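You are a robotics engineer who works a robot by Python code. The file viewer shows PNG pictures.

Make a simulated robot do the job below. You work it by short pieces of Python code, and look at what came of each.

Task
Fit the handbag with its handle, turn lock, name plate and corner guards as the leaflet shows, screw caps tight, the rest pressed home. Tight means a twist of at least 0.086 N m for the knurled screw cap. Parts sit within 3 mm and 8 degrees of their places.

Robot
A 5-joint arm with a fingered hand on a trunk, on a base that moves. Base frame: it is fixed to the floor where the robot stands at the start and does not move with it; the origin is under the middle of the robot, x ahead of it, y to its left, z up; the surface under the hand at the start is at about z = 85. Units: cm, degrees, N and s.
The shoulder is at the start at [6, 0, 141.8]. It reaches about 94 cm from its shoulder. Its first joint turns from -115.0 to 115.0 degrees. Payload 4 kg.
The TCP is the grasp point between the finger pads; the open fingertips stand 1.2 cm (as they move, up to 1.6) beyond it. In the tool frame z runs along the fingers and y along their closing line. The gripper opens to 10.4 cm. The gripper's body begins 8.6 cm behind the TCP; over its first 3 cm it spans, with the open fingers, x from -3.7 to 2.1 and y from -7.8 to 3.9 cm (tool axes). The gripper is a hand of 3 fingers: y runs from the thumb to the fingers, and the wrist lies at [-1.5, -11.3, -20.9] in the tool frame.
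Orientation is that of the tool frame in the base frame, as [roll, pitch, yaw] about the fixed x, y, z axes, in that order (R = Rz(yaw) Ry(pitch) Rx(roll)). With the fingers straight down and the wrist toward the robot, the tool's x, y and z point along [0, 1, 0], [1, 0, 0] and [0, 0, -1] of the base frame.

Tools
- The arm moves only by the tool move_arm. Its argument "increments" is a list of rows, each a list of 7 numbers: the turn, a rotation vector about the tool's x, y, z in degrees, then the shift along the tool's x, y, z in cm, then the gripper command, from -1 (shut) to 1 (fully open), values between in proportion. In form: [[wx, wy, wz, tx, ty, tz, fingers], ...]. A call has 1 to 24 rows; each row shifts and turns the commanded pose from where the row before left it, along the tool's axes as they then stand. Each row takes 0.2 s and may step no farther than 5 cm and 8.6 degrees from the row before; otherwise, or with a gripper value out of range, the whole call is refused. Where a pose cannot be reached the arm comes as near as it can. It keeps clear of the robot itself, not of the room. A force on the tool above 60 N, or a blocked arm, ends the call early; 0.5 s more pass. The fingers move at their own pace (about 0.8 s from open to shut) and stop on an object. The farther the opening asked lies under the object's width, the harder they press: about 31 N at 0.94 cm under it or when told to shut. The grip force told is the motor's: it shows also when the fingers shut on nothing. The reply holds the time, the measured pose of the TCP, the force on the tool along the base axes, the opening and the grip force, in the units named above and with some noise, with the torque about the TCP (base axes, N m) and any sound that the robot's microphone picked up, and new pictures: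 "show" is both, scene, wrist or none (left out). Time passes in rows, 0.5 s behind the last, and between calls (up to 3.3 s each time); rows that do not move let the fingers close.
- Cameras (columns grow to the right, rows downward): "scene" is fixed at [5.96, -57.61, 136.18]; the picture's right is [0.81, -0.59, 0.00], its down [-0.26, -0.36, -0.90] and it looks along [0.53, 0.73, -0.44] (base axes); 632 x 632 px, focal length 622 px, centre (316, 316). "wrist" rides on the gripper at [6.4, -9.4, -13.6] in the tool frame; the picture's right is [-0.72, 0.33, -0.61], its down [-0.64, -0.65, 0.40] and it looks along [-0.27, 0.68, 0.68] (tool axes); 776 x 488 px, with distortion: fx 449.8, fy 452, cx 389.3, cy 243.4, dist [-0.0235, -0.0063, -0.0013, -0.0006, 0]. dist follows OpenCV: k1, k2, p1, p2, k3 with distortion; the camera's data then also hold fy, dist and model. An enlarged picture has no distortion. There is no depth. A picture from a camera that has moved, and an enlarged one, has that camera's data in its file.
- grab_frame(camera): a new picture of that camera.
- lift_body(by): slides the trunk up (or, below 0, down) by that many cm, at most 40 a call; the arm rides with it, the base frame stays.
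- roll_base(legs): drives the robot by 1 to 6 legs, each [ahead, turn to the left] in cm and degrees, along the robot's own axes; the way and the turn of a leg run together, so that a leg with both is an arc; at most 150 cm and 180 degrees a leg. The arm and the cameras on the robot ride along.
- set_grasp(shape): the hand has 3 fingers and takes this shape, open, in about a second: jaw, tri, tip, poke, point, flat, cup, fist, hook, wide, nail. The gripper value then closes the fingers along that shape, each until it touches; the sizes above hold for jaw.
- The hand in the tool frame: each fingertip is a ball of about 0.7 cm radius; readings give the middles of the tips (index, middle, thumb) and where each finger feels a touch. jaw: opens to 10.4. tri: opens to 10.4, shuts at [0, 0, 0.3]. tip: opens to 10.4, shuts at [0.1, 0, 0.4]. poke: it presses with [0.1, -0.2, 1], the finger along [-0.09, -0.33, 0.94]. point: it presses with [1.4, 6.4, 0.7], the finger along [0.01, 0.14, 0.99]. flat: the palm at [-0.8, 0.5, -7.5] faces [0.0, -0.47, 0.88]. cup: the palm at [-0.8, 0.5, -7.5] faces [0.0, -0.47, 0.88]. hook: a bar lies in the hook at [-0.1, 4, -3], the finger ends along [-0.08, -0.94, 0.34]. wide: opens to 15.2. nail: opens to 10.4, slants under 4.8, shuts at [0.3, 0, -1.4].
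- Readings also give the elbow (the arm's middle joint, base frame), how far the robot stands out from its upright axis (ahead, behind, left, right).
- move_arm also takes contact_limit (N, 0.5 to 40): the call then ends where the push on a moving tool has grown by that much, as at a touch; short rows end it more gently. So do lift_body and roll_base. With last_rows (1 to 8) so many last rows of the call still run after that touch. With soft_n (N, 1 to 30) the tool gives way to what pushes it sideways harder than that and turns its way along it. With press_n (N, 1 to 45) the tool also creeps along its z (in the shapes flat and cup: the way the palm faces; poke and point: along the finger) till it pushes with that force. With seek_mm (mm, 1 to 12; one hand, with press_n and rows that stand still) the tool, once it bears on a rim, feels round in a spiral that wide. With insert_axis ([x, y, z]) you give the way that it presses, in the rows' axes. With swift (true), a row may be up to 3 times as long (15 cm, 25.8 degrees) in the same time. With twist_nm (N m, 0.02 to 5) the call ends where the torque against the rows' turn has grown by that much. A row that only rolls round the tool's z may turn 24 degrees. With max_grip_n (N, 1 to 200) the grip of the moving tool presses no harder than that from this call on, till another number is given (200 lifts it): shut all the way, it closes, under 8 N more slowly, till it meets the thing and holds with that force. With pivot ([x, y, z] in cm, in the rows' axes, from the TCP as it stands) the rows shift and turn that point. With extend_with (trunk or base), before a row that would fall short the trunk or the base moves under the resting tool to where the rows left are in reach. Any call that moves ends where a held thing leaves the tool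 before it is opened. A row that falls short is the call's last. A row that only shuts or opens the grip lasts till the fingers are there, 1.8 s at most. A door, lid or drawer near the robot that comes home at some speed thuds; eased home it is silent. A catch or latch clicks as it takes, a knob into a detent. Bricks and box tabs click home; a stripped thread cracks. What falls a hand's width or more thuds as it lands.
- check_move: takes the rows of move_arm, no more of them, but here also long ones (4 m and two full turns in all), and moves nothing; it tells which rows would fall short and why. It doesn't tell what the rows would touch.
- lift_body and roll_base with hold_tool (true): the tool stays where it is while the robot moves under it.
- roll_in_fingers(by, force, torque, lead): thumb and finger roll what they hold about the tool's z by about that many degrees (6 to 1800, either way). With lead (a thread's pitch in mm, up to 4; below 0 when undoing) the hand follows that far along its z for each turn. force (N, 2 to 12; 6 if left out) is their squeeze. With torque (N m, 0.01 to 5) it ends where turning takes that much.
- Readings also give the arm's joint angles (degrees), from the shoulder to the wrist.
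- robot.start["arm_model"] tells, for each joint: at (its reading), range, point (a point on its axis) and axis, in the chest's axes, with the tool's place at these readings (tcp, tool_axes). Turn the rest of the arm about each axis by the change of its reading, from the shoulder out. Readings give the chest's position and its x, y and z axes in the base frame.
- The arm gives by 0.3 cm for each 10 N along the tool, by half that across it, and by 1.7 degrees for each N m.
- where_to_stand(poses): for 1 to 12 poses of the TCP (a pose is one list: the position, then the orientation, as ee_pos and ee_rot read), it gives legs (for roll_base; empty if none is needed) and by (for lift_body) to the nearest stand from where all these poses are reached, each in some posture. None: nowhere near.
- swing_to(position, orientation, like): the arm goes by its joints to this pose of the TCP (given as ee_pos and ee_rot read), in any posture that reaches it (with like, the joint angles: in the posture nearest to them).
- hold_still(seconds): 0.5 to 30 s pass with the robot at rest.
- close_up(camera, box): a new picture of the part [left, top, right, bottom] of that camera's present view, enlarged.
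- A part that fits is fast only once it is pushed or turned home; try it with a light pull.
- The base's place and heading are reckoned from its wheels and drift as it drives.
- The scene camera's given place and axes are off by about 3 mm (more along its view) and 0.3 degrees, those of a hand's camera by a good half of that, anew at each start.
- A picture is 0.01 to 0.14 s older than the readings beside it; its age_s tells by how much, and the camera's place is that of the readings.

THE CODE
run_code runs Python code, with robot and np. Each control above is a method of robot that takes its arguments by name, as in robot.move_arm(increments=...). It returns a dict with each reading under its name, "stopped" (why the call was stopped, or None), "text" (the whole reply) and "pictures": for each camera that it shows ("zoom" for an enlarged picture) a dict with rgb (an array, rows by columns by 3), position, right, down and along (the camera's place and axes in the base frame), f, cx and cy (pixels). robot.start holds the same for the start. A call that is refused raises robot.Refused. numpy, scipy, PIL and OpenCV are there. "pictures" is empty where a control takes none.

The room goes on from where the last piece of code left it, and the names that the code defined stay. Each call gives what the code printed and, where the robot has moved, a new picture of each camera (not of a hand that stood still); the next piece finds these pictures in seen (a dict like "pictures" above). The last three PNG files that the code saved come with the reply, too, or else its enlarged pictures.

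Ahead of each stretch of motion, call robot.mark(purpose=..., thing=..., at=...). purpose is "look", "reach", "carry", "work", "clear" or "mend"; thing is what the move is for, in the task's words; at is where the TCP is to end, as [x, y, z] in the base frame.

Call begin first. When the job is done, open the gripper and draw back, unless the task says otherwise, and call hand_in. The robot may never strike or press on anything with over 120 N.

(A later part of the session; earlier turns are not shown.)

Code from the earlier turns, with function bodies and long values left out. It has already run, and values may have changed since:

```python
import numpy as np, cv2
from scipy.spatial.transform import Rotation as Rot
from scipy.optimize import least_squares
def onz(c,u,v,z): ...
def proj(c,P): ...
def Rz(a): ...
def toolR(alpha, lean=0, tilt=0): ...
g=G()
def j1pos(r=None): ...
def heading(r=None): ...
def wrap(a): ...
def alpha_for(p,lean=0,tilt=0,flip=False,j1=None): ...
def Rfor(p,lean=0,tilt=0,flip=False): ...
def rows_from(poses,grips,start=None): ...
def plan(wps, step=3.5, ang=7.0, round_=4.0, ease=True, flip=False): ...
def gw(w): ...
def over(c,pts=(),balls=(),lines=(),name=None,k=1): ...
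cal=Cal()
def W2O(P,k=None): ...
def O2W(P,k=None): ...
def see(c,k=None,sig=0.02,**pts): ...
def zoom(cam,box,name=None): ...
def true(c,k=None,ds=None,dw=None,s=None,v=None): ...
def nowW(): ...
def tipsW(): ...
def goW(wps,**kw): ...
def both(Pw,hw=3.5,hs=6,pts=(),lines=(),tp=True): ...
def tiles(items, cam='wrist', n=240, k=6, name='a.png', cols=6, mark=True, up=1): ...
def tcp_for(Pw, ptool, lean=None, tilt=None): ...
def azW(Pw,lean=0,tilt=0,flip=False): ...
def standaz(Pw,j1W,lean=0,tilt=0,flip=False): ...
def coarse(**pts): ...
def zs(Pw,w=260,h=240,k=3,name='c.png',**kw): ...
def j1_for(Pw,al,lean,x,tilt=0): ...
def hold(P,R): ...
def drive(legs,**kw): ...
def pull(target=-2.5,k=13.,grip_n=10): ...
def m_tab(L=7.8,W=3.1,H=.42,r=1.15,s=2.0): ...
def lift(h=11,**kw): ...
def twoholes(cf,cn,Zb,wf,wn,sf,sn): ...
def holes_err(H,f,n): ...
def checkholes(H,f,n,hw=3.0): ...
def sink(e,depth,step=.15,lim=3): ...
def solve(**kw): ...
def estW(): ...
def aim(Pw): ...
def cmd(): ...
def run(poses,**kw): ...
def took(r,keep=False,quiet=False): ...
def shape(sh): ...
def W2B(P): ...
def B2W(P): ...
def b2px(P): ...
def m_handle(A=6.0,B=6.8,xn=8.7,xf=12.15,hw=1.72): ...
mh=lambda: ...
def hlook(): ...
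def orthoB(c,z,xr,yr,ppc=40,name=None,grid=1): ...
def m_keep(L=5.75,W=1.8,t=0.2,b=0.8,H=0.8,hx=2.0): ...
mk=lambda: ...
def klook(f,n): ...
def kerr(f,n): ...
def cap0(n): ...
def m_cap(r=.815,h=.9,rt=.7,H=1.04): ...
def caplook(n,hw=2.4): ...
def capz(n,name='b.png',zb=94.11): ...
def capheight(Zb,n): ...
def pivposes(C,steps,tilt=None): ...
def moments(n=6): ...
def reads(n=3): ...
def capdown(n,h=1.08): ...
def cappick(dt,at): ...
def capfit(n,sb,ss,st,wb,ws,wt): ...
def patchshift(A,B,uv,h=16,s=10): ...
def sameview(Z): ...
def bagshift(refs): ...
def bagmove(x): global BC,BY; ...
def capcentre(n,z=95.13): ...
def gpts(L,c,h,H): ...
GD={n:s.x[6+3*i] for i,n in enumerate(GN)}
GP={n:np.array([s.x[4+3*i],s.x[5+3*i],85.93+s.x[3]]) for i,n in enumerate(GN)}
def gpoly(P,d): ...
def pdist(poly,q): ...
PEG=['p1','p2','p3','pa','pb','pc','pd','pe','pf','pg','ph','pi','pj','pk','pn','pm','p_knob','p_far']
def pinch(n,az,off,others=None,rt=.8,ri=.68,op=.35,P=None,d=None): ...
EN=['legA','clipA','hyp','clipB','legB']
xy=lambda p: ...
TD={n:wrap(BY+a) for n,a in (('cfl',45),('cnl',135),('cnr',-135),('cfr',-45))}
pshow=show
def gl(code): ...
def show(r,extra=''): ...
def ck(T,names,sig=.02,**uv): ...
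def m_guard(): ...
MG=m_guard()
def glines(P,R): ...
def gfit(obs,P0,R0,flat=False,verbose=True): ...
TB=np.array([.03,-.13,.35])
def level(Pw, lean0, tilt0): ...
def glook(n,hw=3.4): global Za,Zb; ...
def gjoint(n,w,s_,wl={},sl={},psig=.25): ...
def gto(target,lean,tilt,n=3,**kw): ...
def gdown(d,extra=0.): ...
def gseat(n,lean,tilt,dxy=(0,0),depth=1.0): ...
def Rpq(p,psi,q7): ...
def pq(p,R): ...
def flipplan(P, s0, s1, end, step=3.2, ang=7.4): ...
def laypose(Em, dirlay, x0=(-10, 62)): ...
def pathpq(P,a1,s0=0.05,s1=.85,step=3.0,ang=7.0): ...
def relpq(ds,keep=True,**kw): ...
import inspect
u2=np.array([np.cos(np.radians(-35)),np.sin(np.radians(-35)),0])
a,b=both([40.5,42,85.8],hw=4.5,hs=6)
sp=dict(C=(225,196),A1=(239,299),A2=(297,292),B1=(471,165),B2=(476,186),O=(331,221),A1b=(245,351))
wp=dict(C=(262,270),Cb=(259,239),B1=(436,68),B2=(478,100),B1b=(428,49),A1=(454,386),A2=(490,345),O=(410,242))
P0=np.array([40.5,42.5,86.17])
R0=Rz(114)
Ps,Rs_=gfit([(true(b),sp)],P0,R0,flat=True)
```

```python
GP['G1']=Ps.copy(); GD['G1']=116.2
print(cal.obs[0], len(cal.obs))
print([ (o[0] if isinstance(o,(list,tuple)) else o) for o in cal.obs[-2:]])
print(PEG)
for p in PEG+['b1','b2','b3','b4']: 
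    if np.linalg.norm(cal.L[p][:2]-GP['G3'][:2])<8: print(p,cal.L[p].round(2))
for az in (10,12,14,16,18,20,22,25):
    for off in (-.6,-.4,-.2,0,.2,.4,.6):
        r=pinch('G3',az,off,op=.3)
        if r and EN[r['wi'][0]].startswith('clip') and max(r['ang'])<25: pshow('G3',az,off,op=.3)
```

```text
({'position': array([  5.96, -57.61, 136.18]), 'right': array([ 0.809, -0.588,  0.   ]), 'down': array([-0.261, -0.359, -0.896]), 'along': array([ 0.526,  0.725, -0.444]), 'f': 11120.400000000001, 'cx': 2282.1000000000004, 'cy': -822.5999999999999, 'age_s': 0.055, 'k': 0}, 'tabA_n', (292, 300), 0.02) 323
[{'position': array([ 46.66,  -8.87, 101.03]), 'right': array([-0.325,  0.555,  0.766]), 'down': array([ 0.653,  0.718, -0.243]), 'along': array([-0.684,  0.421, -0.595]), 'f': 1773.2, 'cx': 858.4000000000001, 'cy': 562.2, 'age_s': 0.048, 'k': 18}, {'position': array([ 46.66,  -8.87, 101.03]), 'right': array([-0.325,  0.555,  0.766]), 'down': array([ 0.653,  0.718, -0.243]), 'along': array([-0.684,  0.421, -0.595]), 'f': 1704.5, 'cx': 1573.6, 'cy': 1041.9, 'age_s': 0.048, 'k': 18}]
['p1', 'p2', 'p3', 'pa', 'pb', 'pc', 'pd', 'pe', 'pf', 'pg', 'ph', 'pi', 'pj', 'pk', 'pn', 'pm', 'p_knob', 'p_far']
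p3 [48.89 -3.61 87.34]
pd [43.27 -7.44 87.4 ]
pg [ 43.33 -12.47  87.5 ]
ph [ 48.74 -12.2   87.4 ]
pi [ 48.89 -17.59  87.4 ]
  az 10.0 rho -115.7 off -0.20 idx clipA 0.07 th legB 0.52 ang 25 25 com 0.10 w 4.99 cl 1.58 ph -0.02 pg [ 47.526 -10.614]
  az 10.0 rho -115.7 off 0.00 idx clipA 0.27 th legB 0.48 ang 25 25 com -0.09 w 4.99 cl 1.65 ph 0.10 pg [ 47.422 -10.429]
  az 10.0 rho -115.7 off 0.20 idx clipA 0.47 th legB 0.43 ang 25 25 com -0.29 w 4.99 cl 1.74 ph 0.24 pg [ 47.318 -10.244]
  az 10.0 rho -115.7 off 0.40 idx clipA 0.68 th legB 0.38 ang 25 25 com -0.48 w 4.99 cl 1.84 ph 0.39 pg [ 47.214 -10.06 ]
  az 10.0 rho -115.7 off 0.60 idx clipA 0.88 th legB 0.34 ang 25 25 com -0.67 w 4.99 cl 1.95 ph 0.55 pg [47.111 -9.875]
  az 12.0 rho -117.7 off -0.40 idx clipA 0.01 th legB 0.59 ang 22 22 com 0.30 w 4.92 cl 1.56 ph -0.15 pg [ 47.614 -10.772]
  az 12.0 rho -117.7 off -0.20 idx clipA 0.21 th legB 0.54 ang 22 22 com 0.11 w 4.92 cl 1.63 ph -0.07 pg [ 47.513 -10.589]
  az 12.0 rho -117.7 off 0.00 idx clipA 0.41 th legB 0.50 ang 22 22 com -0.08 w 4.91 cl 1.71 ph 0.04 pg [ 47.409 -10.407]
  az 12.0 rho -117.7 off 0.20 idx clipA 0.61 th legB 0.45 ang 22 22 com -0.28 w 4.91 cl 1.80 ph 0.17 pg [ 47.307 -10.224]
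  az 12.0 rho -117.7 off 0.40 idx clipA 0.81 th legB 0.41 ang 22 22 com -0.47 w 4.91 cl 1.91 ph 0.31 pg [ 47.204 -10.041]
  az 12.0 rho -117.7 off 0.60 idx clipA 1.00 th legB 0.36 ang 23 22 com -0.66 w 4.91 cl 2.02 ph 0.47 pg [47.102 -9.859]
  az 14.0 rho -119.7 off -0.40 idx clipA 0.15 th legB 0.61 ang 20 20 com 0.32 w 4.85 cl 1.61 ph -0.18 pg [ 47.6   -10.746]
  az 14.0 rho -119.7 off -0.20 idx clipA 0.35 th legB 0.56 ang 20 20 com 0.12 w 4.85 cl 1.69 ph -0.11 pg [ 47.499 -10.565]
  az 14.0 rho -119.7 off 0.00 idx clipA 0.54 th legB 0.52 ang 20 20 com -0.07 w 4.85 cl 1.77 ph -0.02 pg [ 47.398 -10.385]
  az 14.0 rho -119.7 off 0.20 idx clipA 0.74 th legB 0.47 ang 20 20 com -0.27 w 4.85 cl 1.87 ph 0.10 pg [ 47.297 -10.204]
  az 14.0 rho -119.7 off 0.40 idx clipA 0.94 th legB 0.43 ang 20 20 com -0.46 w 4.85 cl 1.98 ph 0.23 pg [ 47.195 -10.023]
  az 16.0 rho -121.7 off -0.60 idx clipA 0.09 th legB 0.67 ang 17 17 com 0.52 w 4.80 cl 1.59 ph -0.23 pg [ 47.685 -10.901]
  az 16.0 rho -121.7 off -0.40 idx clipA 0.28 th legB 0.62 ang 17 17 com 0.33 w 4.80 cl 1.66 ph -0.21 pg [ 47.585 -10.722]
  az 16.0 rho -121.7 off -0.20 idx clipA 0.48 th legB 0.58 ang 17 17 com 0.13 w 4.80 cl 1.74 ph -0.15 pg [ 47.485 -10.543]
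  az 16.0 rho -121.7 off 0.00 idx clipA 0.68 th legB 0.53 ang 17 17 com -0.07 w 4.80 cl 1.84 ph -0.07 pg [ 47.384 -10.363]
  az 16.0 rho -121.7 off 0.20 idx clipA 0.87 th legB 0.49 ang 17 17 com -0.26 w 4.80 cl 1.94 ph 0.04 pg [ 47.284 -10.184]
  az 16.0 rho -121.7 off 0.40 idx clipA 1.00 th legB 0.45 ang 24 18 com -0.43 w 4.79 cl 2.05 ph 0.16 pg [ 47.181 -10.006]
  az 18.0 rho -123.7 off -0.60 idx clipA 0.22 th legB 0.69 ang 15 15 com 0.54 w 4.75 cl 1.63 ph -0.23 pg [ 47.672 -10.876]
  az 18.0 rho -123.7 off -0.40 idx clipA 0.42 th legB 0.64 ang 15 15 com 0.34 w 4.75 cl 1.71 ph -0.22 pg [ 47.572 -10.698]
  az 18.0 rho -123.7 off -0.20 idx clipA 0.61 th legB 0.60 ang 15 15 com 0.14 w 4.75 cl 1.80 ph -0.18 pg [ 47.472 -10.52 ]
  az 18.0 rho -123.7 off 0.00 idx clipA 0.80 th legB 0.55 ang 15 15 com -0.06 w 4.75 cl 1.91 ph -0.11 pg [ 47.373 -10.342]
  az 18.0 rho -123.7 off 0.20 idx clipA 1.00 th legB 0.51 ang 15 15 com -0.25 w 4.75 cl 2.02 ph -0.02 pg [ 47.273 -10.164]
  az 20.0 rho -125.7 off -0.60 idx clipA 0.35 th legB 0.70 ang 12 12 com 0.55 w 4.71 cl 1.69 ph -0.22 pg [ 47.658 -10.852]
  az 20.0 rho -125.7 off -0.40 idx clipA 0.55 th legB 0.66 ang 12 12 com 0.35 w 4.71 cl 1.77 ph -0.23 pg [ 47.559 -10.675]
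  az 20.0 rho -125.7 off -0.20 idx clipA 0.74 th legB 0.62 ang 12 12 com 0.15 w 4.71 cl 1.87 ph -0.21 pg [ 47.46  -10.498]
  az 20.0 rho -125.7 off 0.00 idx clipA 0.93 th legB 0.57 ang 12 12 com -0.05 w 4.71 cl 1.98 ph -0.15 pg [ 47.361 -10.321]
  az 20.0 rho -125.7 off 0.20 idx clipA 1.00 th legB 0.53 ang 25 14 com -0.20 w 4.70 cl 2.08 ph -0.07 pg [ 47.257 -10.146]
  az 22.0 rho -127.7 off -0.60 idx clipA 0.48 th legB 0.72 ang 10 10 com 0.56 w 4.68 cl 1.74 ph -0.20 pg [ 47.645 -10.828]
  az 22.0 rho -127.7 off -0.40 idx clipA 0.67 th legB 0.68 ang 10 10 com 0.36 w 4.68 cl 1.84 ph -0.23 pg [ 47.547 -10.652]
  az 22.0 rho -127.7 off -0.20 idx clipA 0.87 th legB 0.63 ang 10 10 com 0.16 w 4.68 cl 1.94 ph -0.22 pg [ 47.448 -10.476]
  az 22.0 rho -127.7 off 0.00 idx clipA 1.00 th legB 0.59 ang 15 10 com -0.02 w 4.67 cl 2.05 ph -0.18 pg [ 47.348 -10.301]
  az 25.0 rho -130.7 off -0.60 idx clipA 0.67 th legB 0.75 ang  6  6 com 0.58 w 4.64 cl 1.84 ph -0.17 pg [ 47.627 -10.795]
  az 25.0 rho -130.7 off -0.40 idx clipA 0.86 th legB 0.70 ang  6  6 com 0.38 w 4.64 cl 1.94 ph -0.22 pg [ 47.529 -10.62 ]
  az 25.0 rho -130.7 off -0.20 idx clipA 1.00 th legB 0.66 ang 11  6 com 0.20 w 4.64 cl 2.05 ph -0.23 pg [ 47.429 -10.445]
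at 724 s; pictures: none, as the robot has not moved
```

```python
print(type(g.log),len(g.log))
last=None
for i,e in enumerate(g.log):
    try:
        r=e if isinstance(e,dict) else e[0]
        h=r['robot x, y, heading']
        if last is None or np.abs(np.array(h)-last).max()>1:
            pr=g.log[i-1] if i else r
            print(i,r['time_s'],h,'ee',r['ee_pos'],'prev ee',pr['ee_pos'],r['joint angles'],r['stands out'],r['chest position'][2],r['stopped'])
        last=np.array(h)
    except Exception as ex:
        print(i,ex,str(e)[:200]); break
```

```text
<class 'list'> 244
0 5.4 [0.34, 4.58, 89.5] ee [-2.44, 39.06, 95.61] prev ee [-2.44, 39.06, 95.61] [-2.4, 96.5, 0.0, 133.4, 0.0, -115.2, 3.3] [46.4, 28.6, 32.6, 32.6] 141.93 None
12 29.1 [0.86, 42.24, 89.5] ee [49.73, 49.28, 98.86] prev ee [49.14, 11.85, 98.84] [89.8, 24.4, 0.0, 127.9, 0.0, -10.4, -0.1] [28.6, 28.6, 32.6, 54.9] 119.94 None
21 44.0 [0.23, 42.01, 46.0] ee [48.43, 0.04, 99.13] prev ee [64.29, 44.33, 99.38] [94.3, 40.7, 0.0, 95.6, 0.0, 6.7, 0.3] [28.6, 28.6, 32.6, 70.3] 119.81 None
26 61.9 [-8.97, 31.74, 45.7] ee [46.81, -14.79, 99.89] prev ee [56.43, -4.74, 99.9] [92.3, 53.3, 0.0, 70.4, 0.0, 19.1, 7.5] [28.6, 28.6, 32.6, 76.8] 119.84 None
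35 80.7 [2.11, 49.3, 30.3] ee [73.61, 42.91, 100.48] prev ee [61.59, 45.28, 100.59] [40.3, 43.6, 0.0, 88.4, 0.0, 10.4, 13.0] [62.2, 28.6, 32.6, 46.9] 119.94 None
66 139.1 [1.27, 25.13, 88.4] ee [63.13, 44.46, 98.89] prev ee [51.06, 6.96, 98.93] [77.5, 40.3, 0.0, 97.0, 0.0, 5.8, 0.0] [28.6, 28.6, 32.6, 66.8] 119.84 None
76 154.2 [0.49, 7.22, 88.3] ee [57.61, 20.12, 99.65] prev ee [57.96, 38.26, 99.54] [82.9, 32.2, 0.0, 110.8, 0.0, 0.0, 0.2] [28.6, 28.6, 32.6, 64.1] 119.9 None
82 165.9 [1.4, 44.71, 88.6] ee [41.78, 51.22, 98.41] prev ee [40.73, 13.71, 98.39] [89.8, 16.1, 0.0, 144.8, 0.0, -18.6, 0.0] [28.6, 28.6, 32.6, 46.9] 119.82 None
88 180.5 [0.25, 0.95, 88.7] ee [44.98, 8.68, 98.9] prev ee [46.33, 51.9, 98.85] [88.7, 19.7, 0.0, 136.2, 0.0, -13.6, 0.4] [28.6, 28.6, 32.6, 51.8] 119.81 None
94 190.2 [1.19, 29.97, 88.7] ee [40.82, 36.81, 98.4] prev ee [40.27, 7.84, 98.27] [89.8, 15.9, 0.0, 145.0, 0.0, -18.5, -0.1] [28.6, 28.6, 32.6, 46.8] 119.84 None
100 203.6 [0.13, 0.21, 88.8] ee [51.57, 7.3, 98.91] prev ee [52.39, 37.59, 98.87] [88.8, 26.7, 0.0, 122.5, 0.0, -6.2, 0.0] [28.6, 28.6, 32.6, 57.3] 119.86 None
107 215.4 [0.67, 35.32, 88.8] ee [52.34, 42.53, 98.93] prev ee [51.65, 6.66, 98.92] [89.5, 26.6, 0.0, 124.6, 0.0, -11.0, -0.2] [28.6, 28.6, 32.6, 56.3] 119.77 None
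114 227.5 [0.34, -14.2, 89.1] ee [54.57, -6.07, 98.97] prev ee [55.3, 43.76, 98.91] [88.2, 30.1, 0.0, 116.2, 0.0, -3.2, 0.1] [28.6, 28.6, 32.6, 61.1] 119.83 None
120 242.2 [0.8, 44.12, 89.4] ee [57.97, 38.92, 97.56] prev ee [57.3, -19.65, 97.56] [102.0, 36.1, 0.0, 107.9, 0.0, -1.0, -0.1] [28.6, 28.6, 32.6, 63.0] 119.89 None
125 261.6 [-0.52, -16.01, 89.3] ee [46.29, 4.11, 97.6] prev ee [47.4, 64.1, 97.58] [74.5, 26.1, 0.0, 127.7, 0.0, -10.8, 0.1] [28.6, 28.6, 32.6, 52.2] 119.73 stopped in leg 1: the robot was blocked (base on something outside, behind, 0.03 m up); the commanded pose is now the measured one
137 280.1 [0.43, 30.86, 89.4] ee [54.73, 36.34, 97.67] prev ee [54.15, -10.58, 97.68] [91.7, 31.6, 0.0, 117.9, 0.0, -8.6, 0.0] [28.6, 28.6, 32.6, 59.9] 119.85 None
142 291.0 [0.49, 30.74, 48.7] ee [50.82, 0.62, 97.87] prev ee [58.35, 40.97, 97.98] [87.0, 35.5, 0.0, 108.1, 0.0, -0.5, 0.2] [28.6, 28.6, 32.6, 63.9] 119.85 None
225 688.2 [0.4, 6.44, 49.1] ee [58.7, 18.02, 98.89] prev ee [58.89, 42.2, 99.03] [43.5, 30.7, 0.0, 115.4, 0.0, -3.5, 4.7] [51.3, 28.6, 32.6, 41.4] 119.79 None
at 724 s; pictures: none, as the robot has not moved
```

```python
def chk(Pw,j1W,hd,lean=0,tilt=0):
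    # reach of a pose from another stand, mapped to the present one
    al=standaz(Pw,np.r_[j1W,0],lean,tilt); R=toolR(al,lean,tilt)
    Q=Rz(heading()-hd); p=Q@(np.array(Pw,float)-np.r_[j1W,0])+np.r_[j1pos()[:2],0]; R=Q@R
    p0,R0=cmd(); row=list(Rot.from_matrix(R0.T@R).as_rotvec(degrees=True))+list(R0.T@(p-p0))+[0]
    up=[0,0,0]+list(R0.T@[0,0,0])+[0]
    r=robot.check_move(increments=[[float(v) for v in row]]); print(np.round(Pw,1),'az %.1f'%al,r['text'][:420].replace('\n',' | '))
chk([47.4,-10.35,87.2],[0.4,-18],-89,-5,-2)
chk([47.4,-10.35,98],[0.4,-18],-89,-5,-2)
chk([58.5,61.2,94],[0.4,45],-89,-4,-2)
chk([76.3,62.3,94.8],[0.4,45],-89,0,-3)
chk([77.8,35.5,98],[0.4,45],-89,0,-3)
chk([40.7,-17.3,87],[0.4,45],-89,0,0)
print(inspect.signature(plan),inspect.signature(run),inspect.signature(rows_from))
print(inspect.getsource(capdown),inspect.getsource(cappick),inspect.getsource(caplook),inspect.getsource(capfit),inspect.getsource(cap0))
```

```text
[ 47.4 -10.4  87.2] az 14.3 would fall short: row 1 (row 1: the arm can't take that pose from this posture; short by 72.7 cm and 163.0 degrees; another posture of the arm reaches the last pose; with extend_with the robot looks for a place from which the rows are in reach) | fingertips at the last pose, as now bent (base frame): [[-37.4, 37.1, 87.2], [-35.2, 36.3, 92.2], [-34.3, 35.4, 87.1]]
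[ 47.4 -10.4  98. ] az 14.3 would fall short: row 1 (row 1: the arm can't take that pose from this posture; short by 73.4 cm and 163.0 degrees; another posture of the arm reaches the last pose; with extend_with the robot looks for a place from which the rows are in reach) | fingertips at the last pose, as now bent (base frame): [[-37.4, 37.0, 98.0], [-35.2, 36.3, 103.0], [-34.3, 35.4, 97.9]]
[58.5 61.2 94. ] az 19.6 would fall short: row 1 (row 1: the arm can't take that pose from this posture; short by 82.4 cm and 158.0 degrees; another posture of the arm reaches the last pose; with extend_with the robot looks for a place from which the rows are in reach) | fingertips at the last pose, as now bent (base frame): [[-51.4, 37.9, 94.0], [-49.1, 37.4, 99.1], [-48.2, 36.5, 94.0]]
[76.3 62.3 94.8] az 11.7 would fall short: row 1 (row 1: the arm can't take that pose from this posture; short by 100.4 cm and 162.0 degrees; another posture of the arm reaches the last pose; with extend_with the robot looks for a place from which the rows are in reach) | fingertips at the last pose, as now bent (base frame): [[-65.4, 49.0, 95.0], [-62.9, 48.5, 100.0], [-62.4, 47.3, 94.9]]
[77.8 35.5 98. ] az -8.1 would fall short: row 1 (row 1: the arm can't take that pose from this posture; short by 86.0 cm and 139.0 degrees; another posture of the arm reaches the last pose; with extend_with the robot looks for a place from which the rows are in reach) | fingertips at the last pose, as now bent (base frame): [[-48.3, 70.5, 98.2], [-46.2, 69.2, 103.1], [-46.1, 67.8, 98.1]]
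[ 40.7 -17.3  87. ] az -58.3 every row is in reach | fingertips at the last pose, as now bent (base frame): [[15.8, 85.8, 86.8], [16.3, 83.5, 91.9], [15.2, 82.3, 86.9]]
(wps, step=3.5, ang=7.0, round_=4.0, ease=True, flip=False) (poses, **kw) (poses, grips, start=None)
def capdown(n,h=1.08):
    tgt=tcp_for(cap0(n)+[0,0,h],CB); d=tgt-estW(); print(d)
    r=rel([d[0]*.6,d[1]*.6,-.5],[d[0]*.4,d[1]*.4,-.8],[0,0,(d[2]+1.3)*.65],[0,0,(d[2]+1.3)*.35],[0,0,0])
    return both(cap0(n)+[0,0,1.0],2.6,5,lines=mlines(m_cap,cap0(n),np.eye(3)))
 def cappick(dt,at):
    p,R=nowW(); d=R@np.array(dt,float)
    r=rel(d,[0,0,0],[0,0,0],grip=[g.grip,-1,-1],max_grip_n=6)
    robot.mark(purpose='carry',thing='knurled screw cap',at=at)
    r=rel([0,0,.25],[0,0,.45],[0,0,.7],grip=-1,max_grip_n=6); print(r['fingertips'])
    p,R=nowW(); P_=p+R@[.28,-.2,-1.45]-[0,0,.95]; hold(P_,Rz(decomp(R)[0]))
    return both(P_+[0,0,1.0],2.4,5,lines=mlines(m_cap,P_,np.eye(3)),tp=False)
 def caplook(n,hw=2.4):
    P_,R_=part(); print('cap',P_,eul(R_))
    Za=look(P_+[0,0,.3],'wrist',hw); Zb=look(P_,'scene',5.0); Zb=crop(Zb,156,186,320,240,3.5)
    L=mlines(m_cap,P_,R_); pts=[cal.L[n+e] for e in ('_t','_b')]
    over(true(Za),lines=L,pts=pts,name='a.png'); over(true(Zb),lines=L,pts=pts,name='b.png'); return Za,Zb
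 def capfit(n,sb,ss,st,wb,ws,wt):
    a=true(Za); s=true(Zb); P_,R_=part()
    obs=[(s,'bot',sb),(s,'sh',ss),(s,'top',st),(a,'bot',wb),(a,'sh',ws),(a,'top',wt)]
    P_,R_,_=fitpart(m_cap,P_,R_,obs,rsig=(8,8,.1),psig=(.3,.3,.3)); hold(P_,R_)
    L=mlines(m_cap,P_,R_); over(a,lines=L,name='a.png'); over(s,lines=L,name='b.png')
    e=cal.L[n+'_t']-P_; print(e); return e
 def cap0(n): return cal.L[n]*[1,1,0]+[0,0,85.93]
at 724 s; pictures: scene, wrist
```

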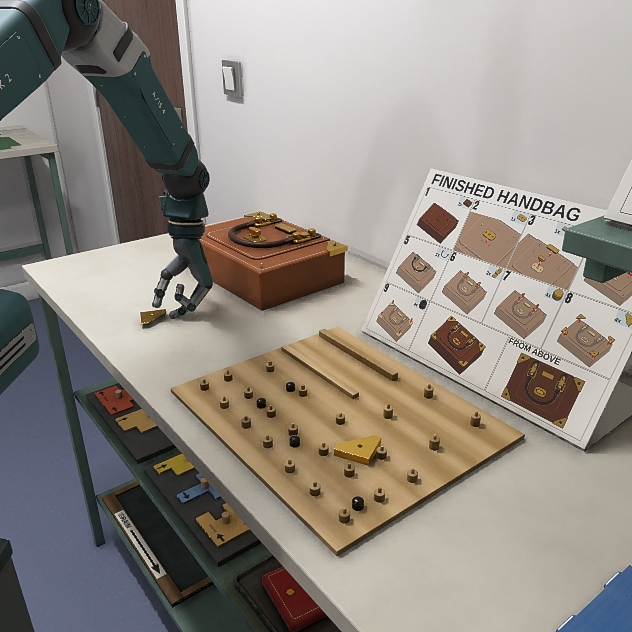

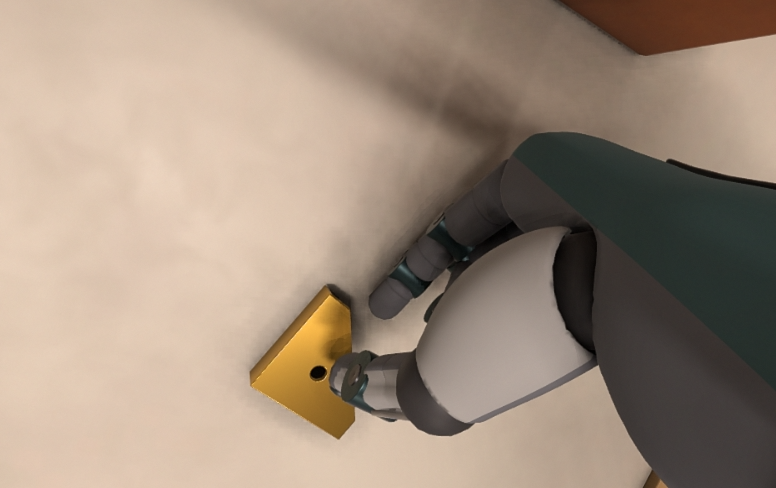

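```python
def chk(Pw,j1W,hd,lean=0,tilt=0):
    al=standaz(Pw,np.r_[j1W,0],lean,tilt); R=toolR(al,lean,tilt)
    Q=Rz(heading()-hd); j=np.r_[j1pos()[:2],0]; p=Q@(np.array(Pw,float)-np.r_[j1W,0])+j; R=Q@R
    p0,R0=cmd(); a0=np.array(pq(p0,R0)); a1=np.array(pq(p,R))
    pol=lambda q:np.array([np.hypot(*(q-j)[:2]),np.degrees(np.arctan2((q-j)[1],(q-j)[0])),q[2]])
    s0,s1=pol(p0),pol(p); s1[1]=s0[1]+wrap(s1[1]-heading())-wrap(s0[1]-heading()); rows=[]; pp,RR=p0,R0
    for t in np.linspace(0,1,25)[1:]:
        s=s0+(s1-s0)*t; q=j+[s[0]*np.cos(np.radians(s[1])),s[0]*np.sin(np.radians(s[1])),s[2]]; Rq=Rpq(q,*(a0+(a1-a0)*t))
        rows.append([float(v) for v in list(Rot.from_matrix(RR.T@Rq).as_rotvec(degrees=True))+list(RR.T@(q-pp))+[0]]); pp,RR=q,Rq
    r=robot.check_move(increments=rows); print(np.round(Pw,1),'az %.1f'%al,r['text'][:260].split('\n')[0])
chk([47.4,-10.35,87.2],[0.4,-18],-89,-5,-2)
chk([47.4,-10.35,98],[0.4,-18],-89,-5,-2)
chk([58.5,61.2,94],[0.4,45],-89,-4,-2)
chk([76.3,62.3,94.8],[0.4,45],-89,0,-3)
chk([77.8,35.5,98],[0.4,45],-89,0,-3)
chk([40.8,42,86.4],[0.4,45],-89,-4,-2)
```

```text
[ 47.4 -10.4  87.2] az 14.3 every row is in reach
[ 47.4 -10.4  98. ] az 14.3 every row is in reach
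[58.5 61.2 94. ] az 19.6 every row is in reach
[76.3 62.3 94.8] az 11.7 every row is in reach
[77.8 35.5 98. ] az -8.1 every row is in reach
[40.8 42.  86.4] az -0.8 every row is in reach
at 724 s; pictures: scene, wrist
```

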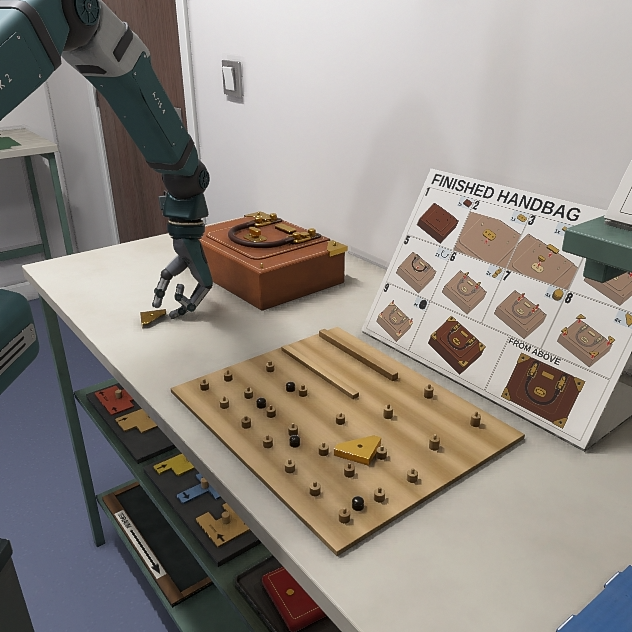

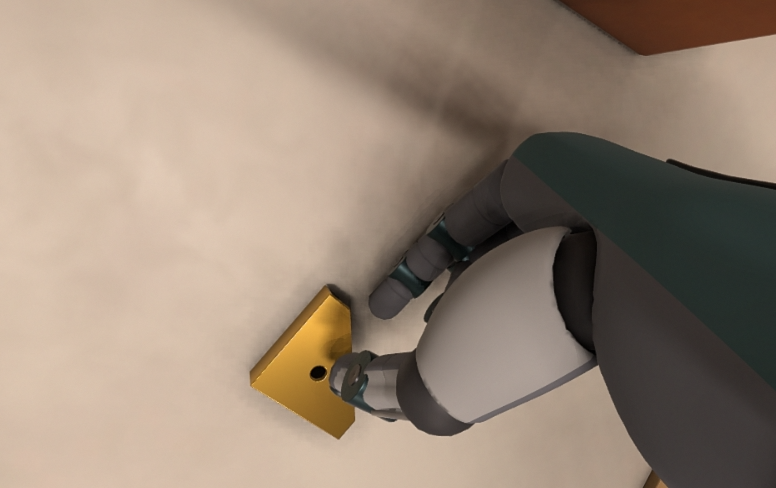

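```python
g.flip=False; g.lean=-4.; g.tilt=0.
robot.mark(purpose='reach',thing='corner guard',at=[float(v) for v in W2O([47.4,-10.35,87.2])])
pE=W2O([49,8.5,97]); a1=pq(pE,Rfor(pE,-4,0,False))
po=pathpq([W2O([43.7,40.4,92]),W2O([46,30,96.5]),pE],a1,s0=.1,s1=.9)
r=run(po,grip=gw(5.35))
print(r['joint angles'],r['stands out'])
```

```text
rows 15 start [-9.6 52.6] end [37.2 -6.6]
t 728.0 odo [48.96  8.77 96.68] W [49.23  8.48 96.68] azW 1.2 lean -3.9 tilt 0.3 F [0.3, -0.1, 0.6] M [-0.02, 0.02, -0.01] w 5.33 gf 0.0  
    joints allow a turn about the tool's z of: [0.0, 0.0]
[53.4, 24.0, 0.0, 134.3, 0.0, -15.2, -6.5] [38.3, 28.6, 32.6, 39.8]
at 728 s; pictures: scene, wrist
```

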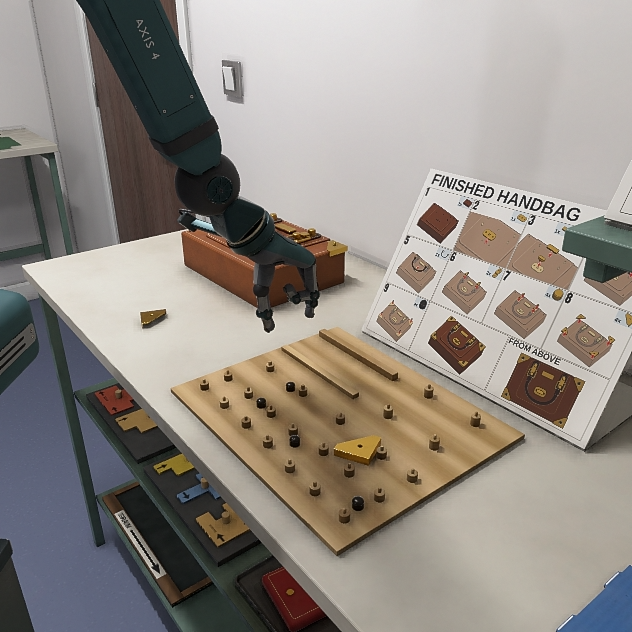

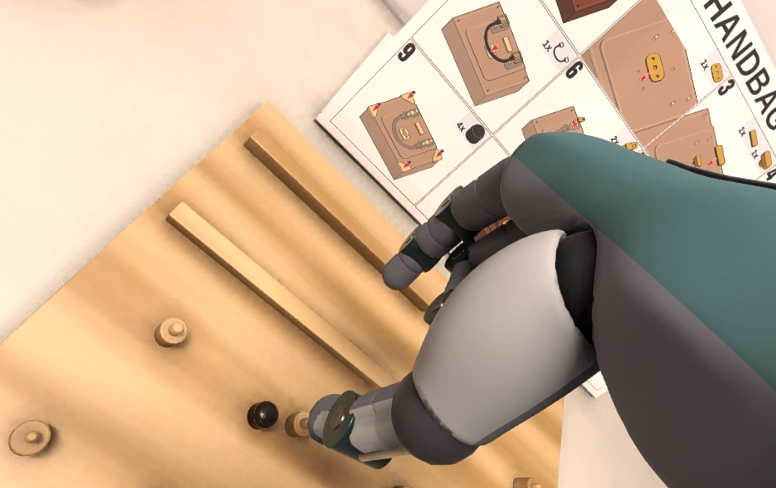

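```python
r=drive([[0,-135.4]],hold_tool=True)
print(r['text'])
```

```text
t 731.3 odo [48.96  9.04 96.53] W [49.25  8.38 96.53] azW 1.7 lean -3.3 tilt 0.2 F [-0.4, 1.0, 0.4] M [-0.01, -0.03, 0.01] w 5.33 gf 0.0  
    cut short: leg 1
   J1 W [  5.478   9.299 119.79 ] base W [0.486 5.971] heading W 33.69
time_s: 731.3
ee_pos: [48.96, 9.04, 96.53]
ee_rot: [-179.8, 3.3, 92.1]
force: [-0.4, 1.0, 0.4]
moment: [-0.01, -0.03, 0.01]
gripper_width: 5.33
grasp_force: 0.0
shape: tip
fingertips: [[-0.04, 3.34, 0.37], [-0.78, -0.36, -4.72], [0.01, -3.54, 0.24]]
joint angles: [36.4, 23.1, 0.0, 136.6, 0.0, -16.7, -5.6]
elbow: [21.67, 9.14, 149.64]
trunk travel left (down, up): [-71.1, 27.9]
robot x, y, heading: [0.34, 6.25, 34.2]
stands out: [47.3, 28.6, 32.6, 32.6]
chest position: [0.21, 6.33, 119.79]
chest axes: [[0.8285, 0.5599, 0.0], [-0.5599, 0.8285, 0.0], [0.0, 0.0, 1.0]]
stops so far: 1
cut short: leg 1
at 731 s; pictures: scene, wrist
```

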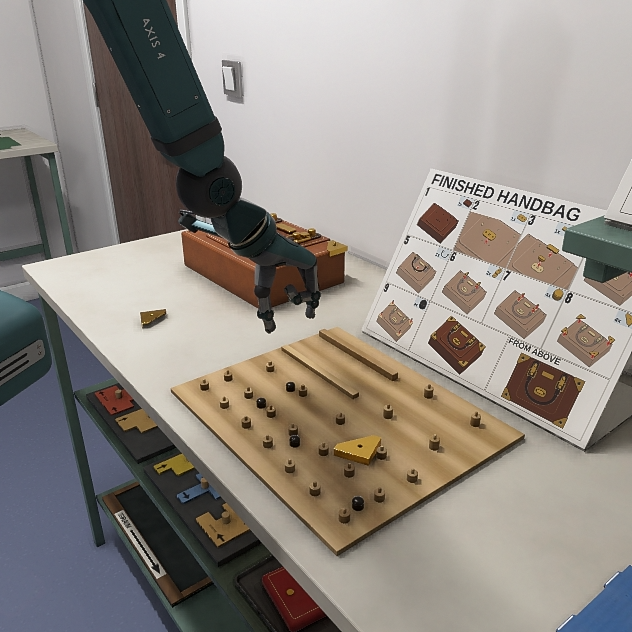

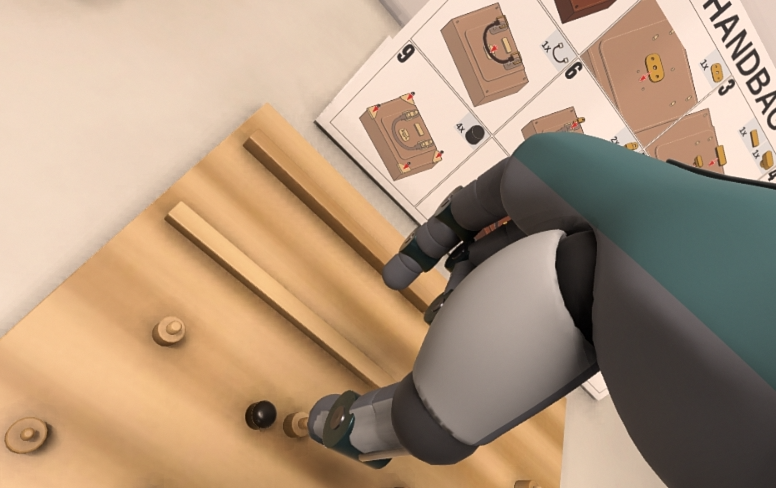

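```python
p0,R0=cmd(); j=np.r_[j1pos()[:2],0]
tot=131.; n=23; w=np.ones(n); w[0]=w[-1]=.35; w[1]=w[-2]=.8; th=np.cumsum(w)/w.sum()*tot
po=[(j+Rz(t)@(p0-j)+[0,0,min(1.5,t/10)],Rz(t)@R0) for t in th]
print(np.linalg.norm(po[5][0]-po[4][0]), th[5]-th[4], O2W(po[-1][0]))
robot.mark(purpose='reach',thing='corner guard',at=[float(v) for v in W2O([47.4,-10.35,87.2])])
r=run(po,grip=gw(5.35)); print(r['joint angles'],r['stands out'])
hW=heading()+cal.stand[cal.k][2]; yb=O2W(r['chest position'])[1]
r=drive([[0,(-90-hW)/1.029],[yb+12.0,0]])
print(r['text'])
```

```text
4.682661036101107 6.15023474178404 [-22.473  42.819  98.049]
t 736.4 odo [-22.63  43.15  98.13] W [-22.12  42.93  98.13] azW 132.8 lean -3.7 tilt 0.2 F [0.1, 0.1, 0.6] M [0.02, 0.0, 0.0] w 5.33 gf 0.1  
    joints allow a turn about the tool's z of: [0.0, 0.0]
[-94.3, 19.9, 0.0, 137.5, 0.0, -14.3, -5.9] [28.6, 28.6, 48.5, 32.6]
t 743.3 odo [45.64 -7.01 98.33] W [ 46.01 -10.18  98.33] azW 13.5 lean -3.5 tilt 0.1 F [0.3, -0.3, 0.1] M [-0.01, -0.02, 0.02] w 5.33 gf 0.0  
   J1 W [  3.291 -17.986 119.912] base W [  2.824 -12.004] heading W -85.54
time_s: 743.3
ee_pos: [45.64, -7.01, 98.33]
ee_rot: [-179.9, 3.5, 107.2]
force: [0.3, -0.3, 0.1]
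moment: [-0.01, -0.02, 0.02]
gripper_width: 5.33
grasp_force: 0.0
shape: tip
fingertips: [[-0.04, 3.34, 0.37], [-0.78, -0.36, -4.72], [0.01, -3.54, 0.24]]
joint angles: [-94.5, 19.8, 0.0, 137.5, 0.0, -14.3, -5.7]
elbow: [18.3, -14.32, 150.64]
trunk travel left (down, up): [-71.1, 27.9]
robot x, y, heading: [2.41, -11.72, -81.9]
stands out: [28.6, 28.6, 48.5, 32.6]
chest position: [2.66, -11.63, 119.91]
chest axes: [[0.1422, -0.9898, 0.0004], [0.9898, 0.1422, -0.0002], [0.0001, 0.0004, 1.0]]
stops so far: 1
at 743 s; pictures: scene, wrist
```

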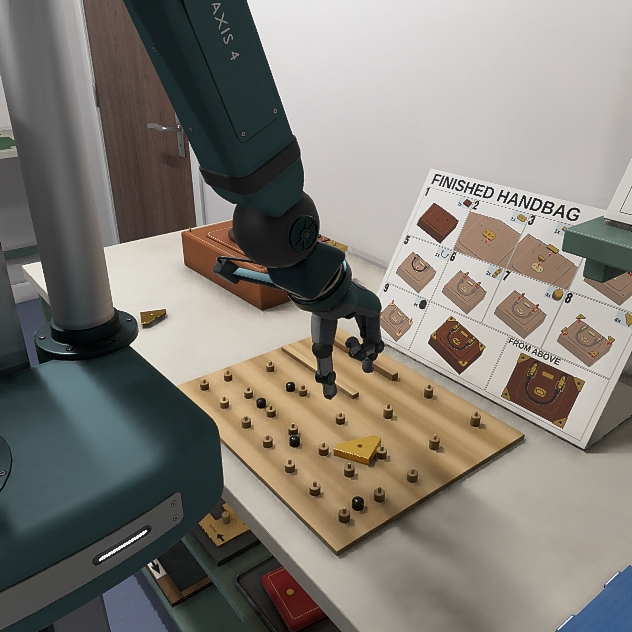

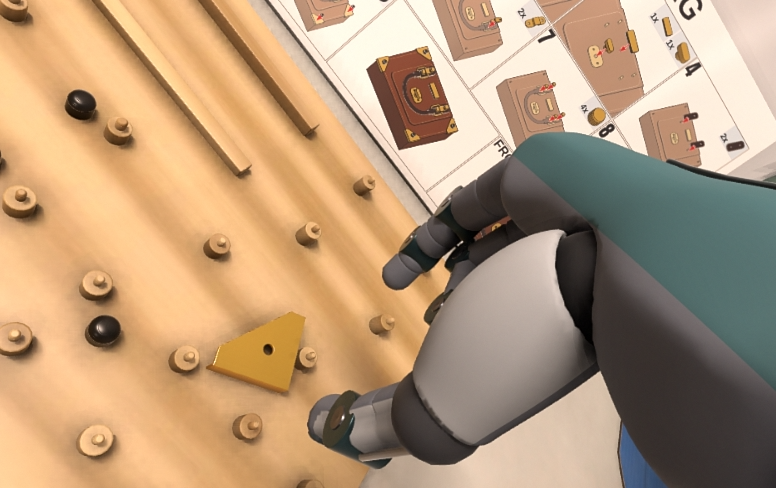

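```python
print(cal.k,cal.stand[cal.k])
c=true(g.cam); 
im=over(c,pts=[cal.L[p] for p in PEG+['b1','b2','b3','b4']],lines=glines(GP['G3'],Rz(GD['G3'])),name='a.png')
for p in PEG: print(p,proj(c,cal.L[p]).round(0),end='; ')
```

```text
20 [ 0.164 -0.374 -3.718]
p1 [115. 133.]; p2 [  8. 208.]; p3 [216. 256.]; pa [-95. 255.]; pb [ -3. 356.]; pc [ 87. 297.]; pd [180. 374.]; pe [ 82. 464.]; pf [164. 545.]; pg [246. 448.]; ph [306. 372.]; pi [361. 436.]; pj [311. 518.]; pk [244. 626.]; pn [391. 337.]; pm [373. 191.]; p_knob [315. 242.]; p_far [435. 274.];
at 743 s; pictures: a.png
```

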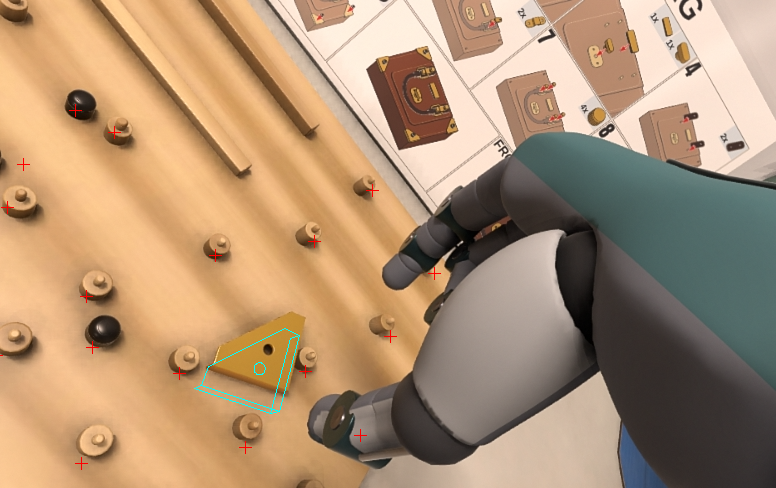

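```python
coarse(p1=(123,124),p2=(21,195),p3=(223,243),pc=(99,281),pd=(189,356),pe=(97,439),pg=(254,424),ph=(313,356),pn=(391,322),pm=(371,183),p_knob=(316,231))
names=['p1','p2','p3','pc','pd','pe','pg','ph','pn','pm','p_knob','pb']
T=tiles(names)
```

```text
rms cm 0.126 worst [(('pm', 20, 'W'), [0.21, -0.13]), (('pg', 20, 'W'), [-0.04, 0.18]), (('ph', 20, 'W'), [-0.14, -0.06])]
stand 20 [-0.827 -0.344 -4.312] view [-0.009  0.     0.114  0.007 -0.02  -0.005]
at 743 s; pictures: a.png
```

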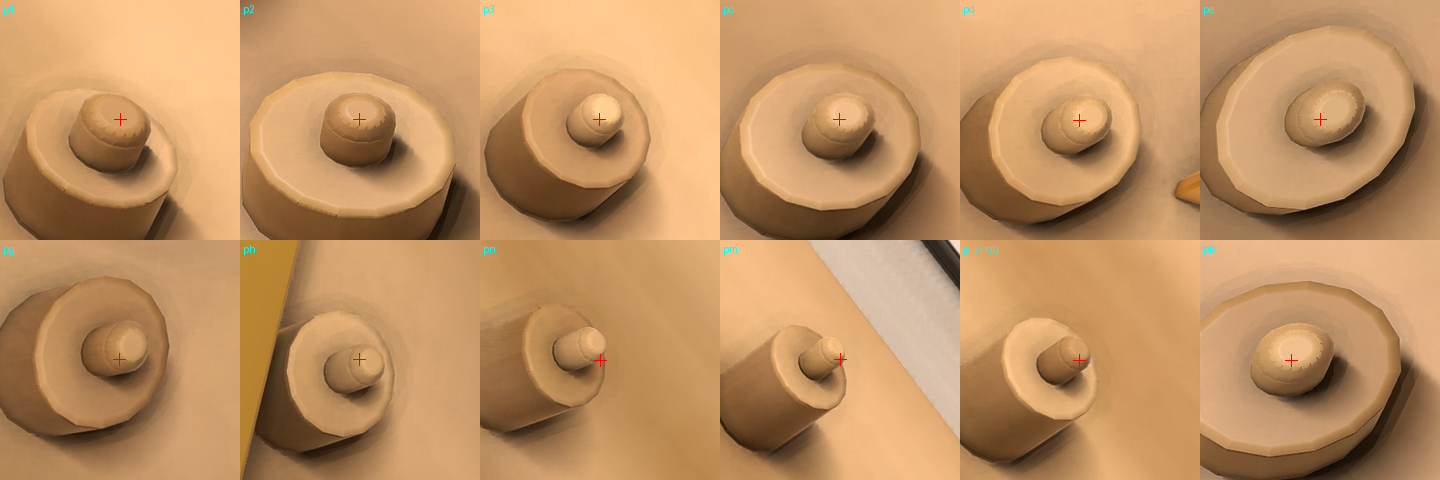

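```python
cal.obs=[o for o in cal.obs if not (o[0].get('k')==20)]
cal.obs=[o for o in cal.obs if o[1]!='G1']
ck(T,names,p1=(119,110),p2=(359,110),p3=(604,110),pc=(846,110),pd=(1091,119),pe=(1336,110),pg=(134,346),ph=(369,364),pn=(595,340),pm=(832,348),p_knob=(1076,349),pb=(1296,345))
solve(only=cal.k)
print(O2W(j1pos()),heading()+cal.stand[cal.k][2],nowW()[0])
a,b=both(GP['G3'],hw=4,hs=5,lines=glines(GP['G3'],Rz(GD['G3'])),pts=[cal.L[p] for p in PEG],tp=False)
```

```text
rms cm 0.072 worst [(('ph', 20, 'W'), [-0.04, -0.19]), (('pn', 20, 'W'), [0.06, 0.06]), (('pd', 20, 'W'), [-0.02, -0.08])]
stand 20 [-0.996 -0.055 -4.744] view [-0.011  0.003 -0.057 -0.066 -0.304 -0.007]
[  2.023 -17.674 119.912] -86.56809180526776 [ 44.75  -10.572  98.107]
at 743 s; pictures: a.png, b.png
```

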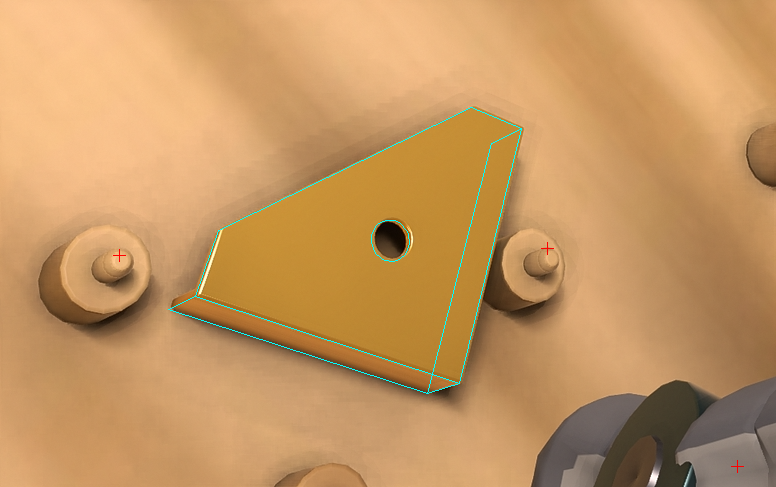

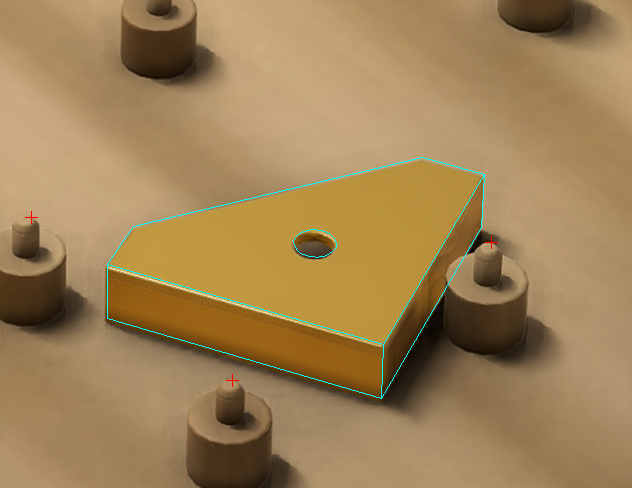

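```python
cs=true(b); cw=true(a)
def tri2(obs):
    def ff(P): return np.concatenate([(proj(c,P)-uv)*np.dot(P-c['position'],c['along'])/c['f'] for c,uv in obs])
    so=least_squares(ff,np.array([45,-10,87.])); return so.x,np.abs(so.fun).max()
for nm,suv,wuv in (('pg',(231,386),(134,346)),('ph',(489,248),(369,364)),('pd',(27,222),(1091,119))):
    Tt=T[names.index(nm)]
    i=names.index(nm); loc=(wuv[0]-240*(i%6),wuv[1]-240*(i//6))
    for uv in (wuv,loc):
        P,e=tri2([(cs,np.array(suv)),(true(Tt),np.array(uv))]); print(nm,uv,P.round(3),round(e,3),cal.L[nm].round(3))
# peg body
Pb=onz(cs,230,414,86.8); print('shoulder centre if z=86.8',Pb, 'dia',(272-187)*np.dot(Pb-cs['position'],cs['along'])/cs['f'])
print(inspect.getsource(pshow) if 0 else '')
```

```text
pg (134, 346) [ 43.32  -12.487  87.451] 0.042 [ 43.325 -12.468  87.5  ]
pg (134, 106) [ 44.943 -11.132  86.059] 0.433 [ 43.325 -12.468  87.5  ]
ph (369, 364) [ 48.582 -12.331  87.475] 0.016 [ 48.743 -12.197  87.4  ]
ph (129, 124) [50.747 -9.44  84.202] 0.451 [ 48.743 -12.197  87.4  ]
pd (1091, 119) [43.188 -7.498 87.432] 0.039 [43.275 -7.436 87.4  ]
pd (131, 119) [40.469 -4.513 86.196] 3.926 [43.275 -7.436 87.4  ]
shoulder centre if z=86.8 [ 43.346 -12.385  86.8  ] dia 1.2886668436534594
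at 743 s; pictures: none, as the robot has not moved
```

```python
cal.L['pg']=np.array([43.32,-12.487,87.45]); cal.L['ph']=np.array([48.582,-12.331,87.47]); cal.L['pd']=np.array([43.188,-7.498,87.43])
cal.obs=[o for o in cal.obs if not (o[1] in ('pg','ph','pd') and o[0].get('k')!=20)]
lean,tilt=-6.6,-2.
az=azW([47.4,-10.4,87.2],lean,tilt); pr=pshow('G3',az,-.03,op=.1)
u=np.array([np.cos(np.radians(az)),np.sin(np.radians(az)),0]); mid=np.r_[pr['mid'],0]+u*.09
g.lean,g.tilt=lean,tilt
tg=tcp_for(mid+[0,0,88.7],TB); print(tg)
r=goW([(tg+[-.4,0,3],lean,tilt),(tg,lean,tilt)],grip=gw(5.15))
print(r['fingertips'])
a,b=both(GP['G3']+[0,0,.5],hw=4.2,hs=6,lines=glines(GP['G3'],Rz(GD['G3'])),pts=[cal.L[p] for p in PEG])
```

```text
az 16.4 rho -122.1 off -0.03 idx clipA 0.67 th legB 0.54 ang 17 17 com -0.03 w 4.79 cl 2.03 ph 0.09 pg [ 47.397 -10.387]
[ 47.594 -10.318  89.055]
t 744.7 odo [48.37 -6.46 89.21] W [ 47.65 -10.31  89.21] azW 16.3 lean -6.5 tilt -2.1 F [-0.2, 0.0, 0.1] M [0.02, -0.02, 0.0] w 5.25 gf 0.0  
    joints allow a turn about the tool's z of: [0.0, 0.0]
[[0.0, 3.25, 0.36], [-0.78, -0.36, -4.72], [-0.06, -3.42, 0.4]]
at 745 s; pictures: scene, wrist, a.png, b.png
```

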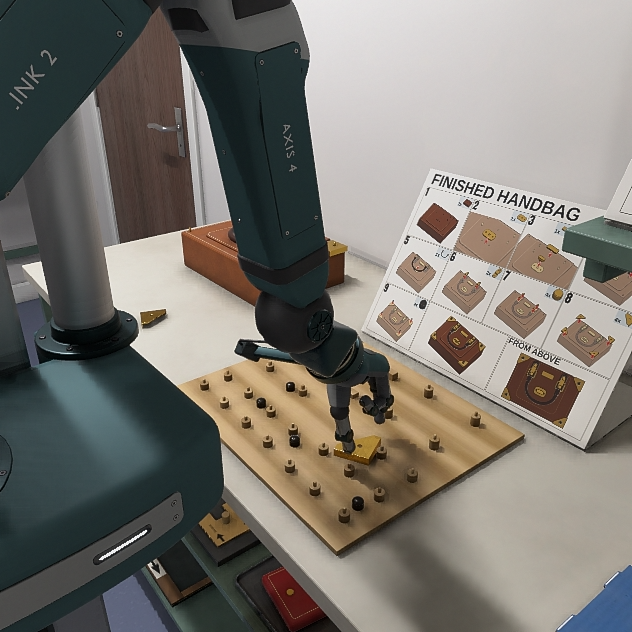

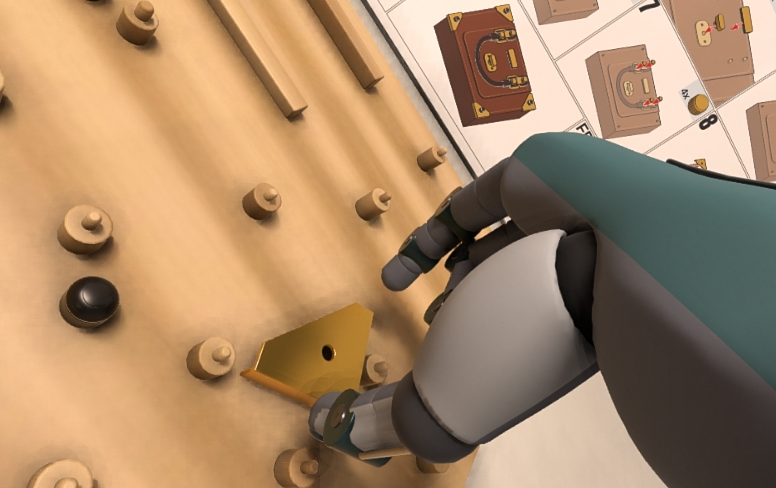

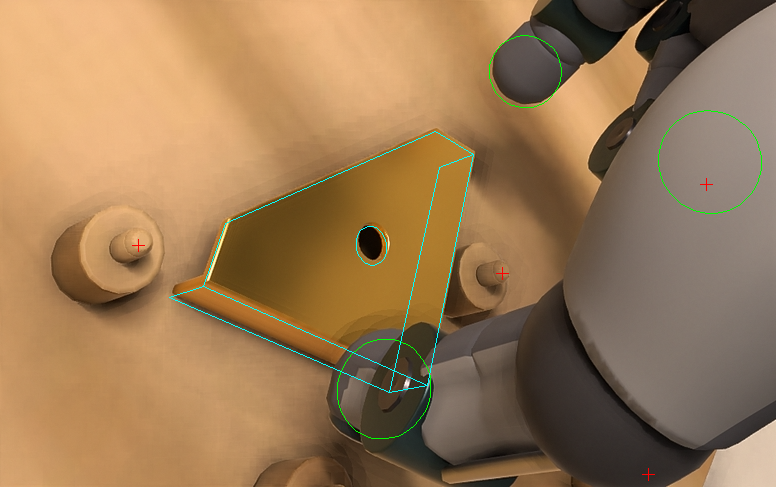

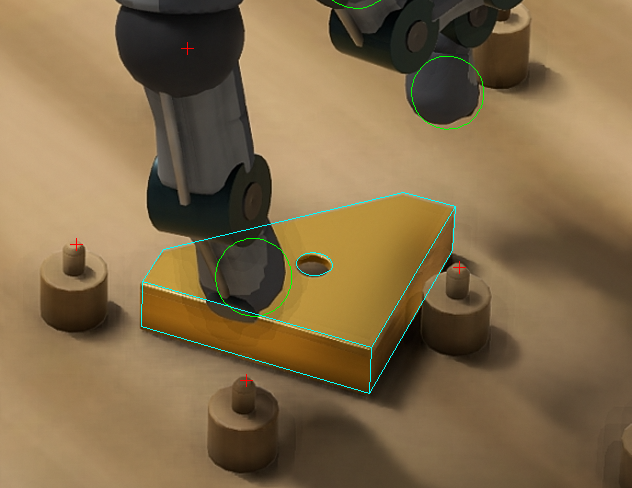

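```python
def gland(n):
    for k in ('C','Cb','A1','A2','A1b','B1','B2','B1b','O'): cal.L[n+k]=GP[n]+Rz(GD[n])@MG[k]
gland('G3')
names=['G3A1','G3A2','G3B1','G3B2','G3B1b','G3O','pd','ph','pg','p3','pc','p_knob']
T=tiles(names)
Zs=zs(GP['G3']+[0,0,1.2],w=520,h=400,k=2,balls=[(t,.7) for t in tipsW()],name='b.png')
```

```text
at 745 s; pictures: a.png, b.png
```

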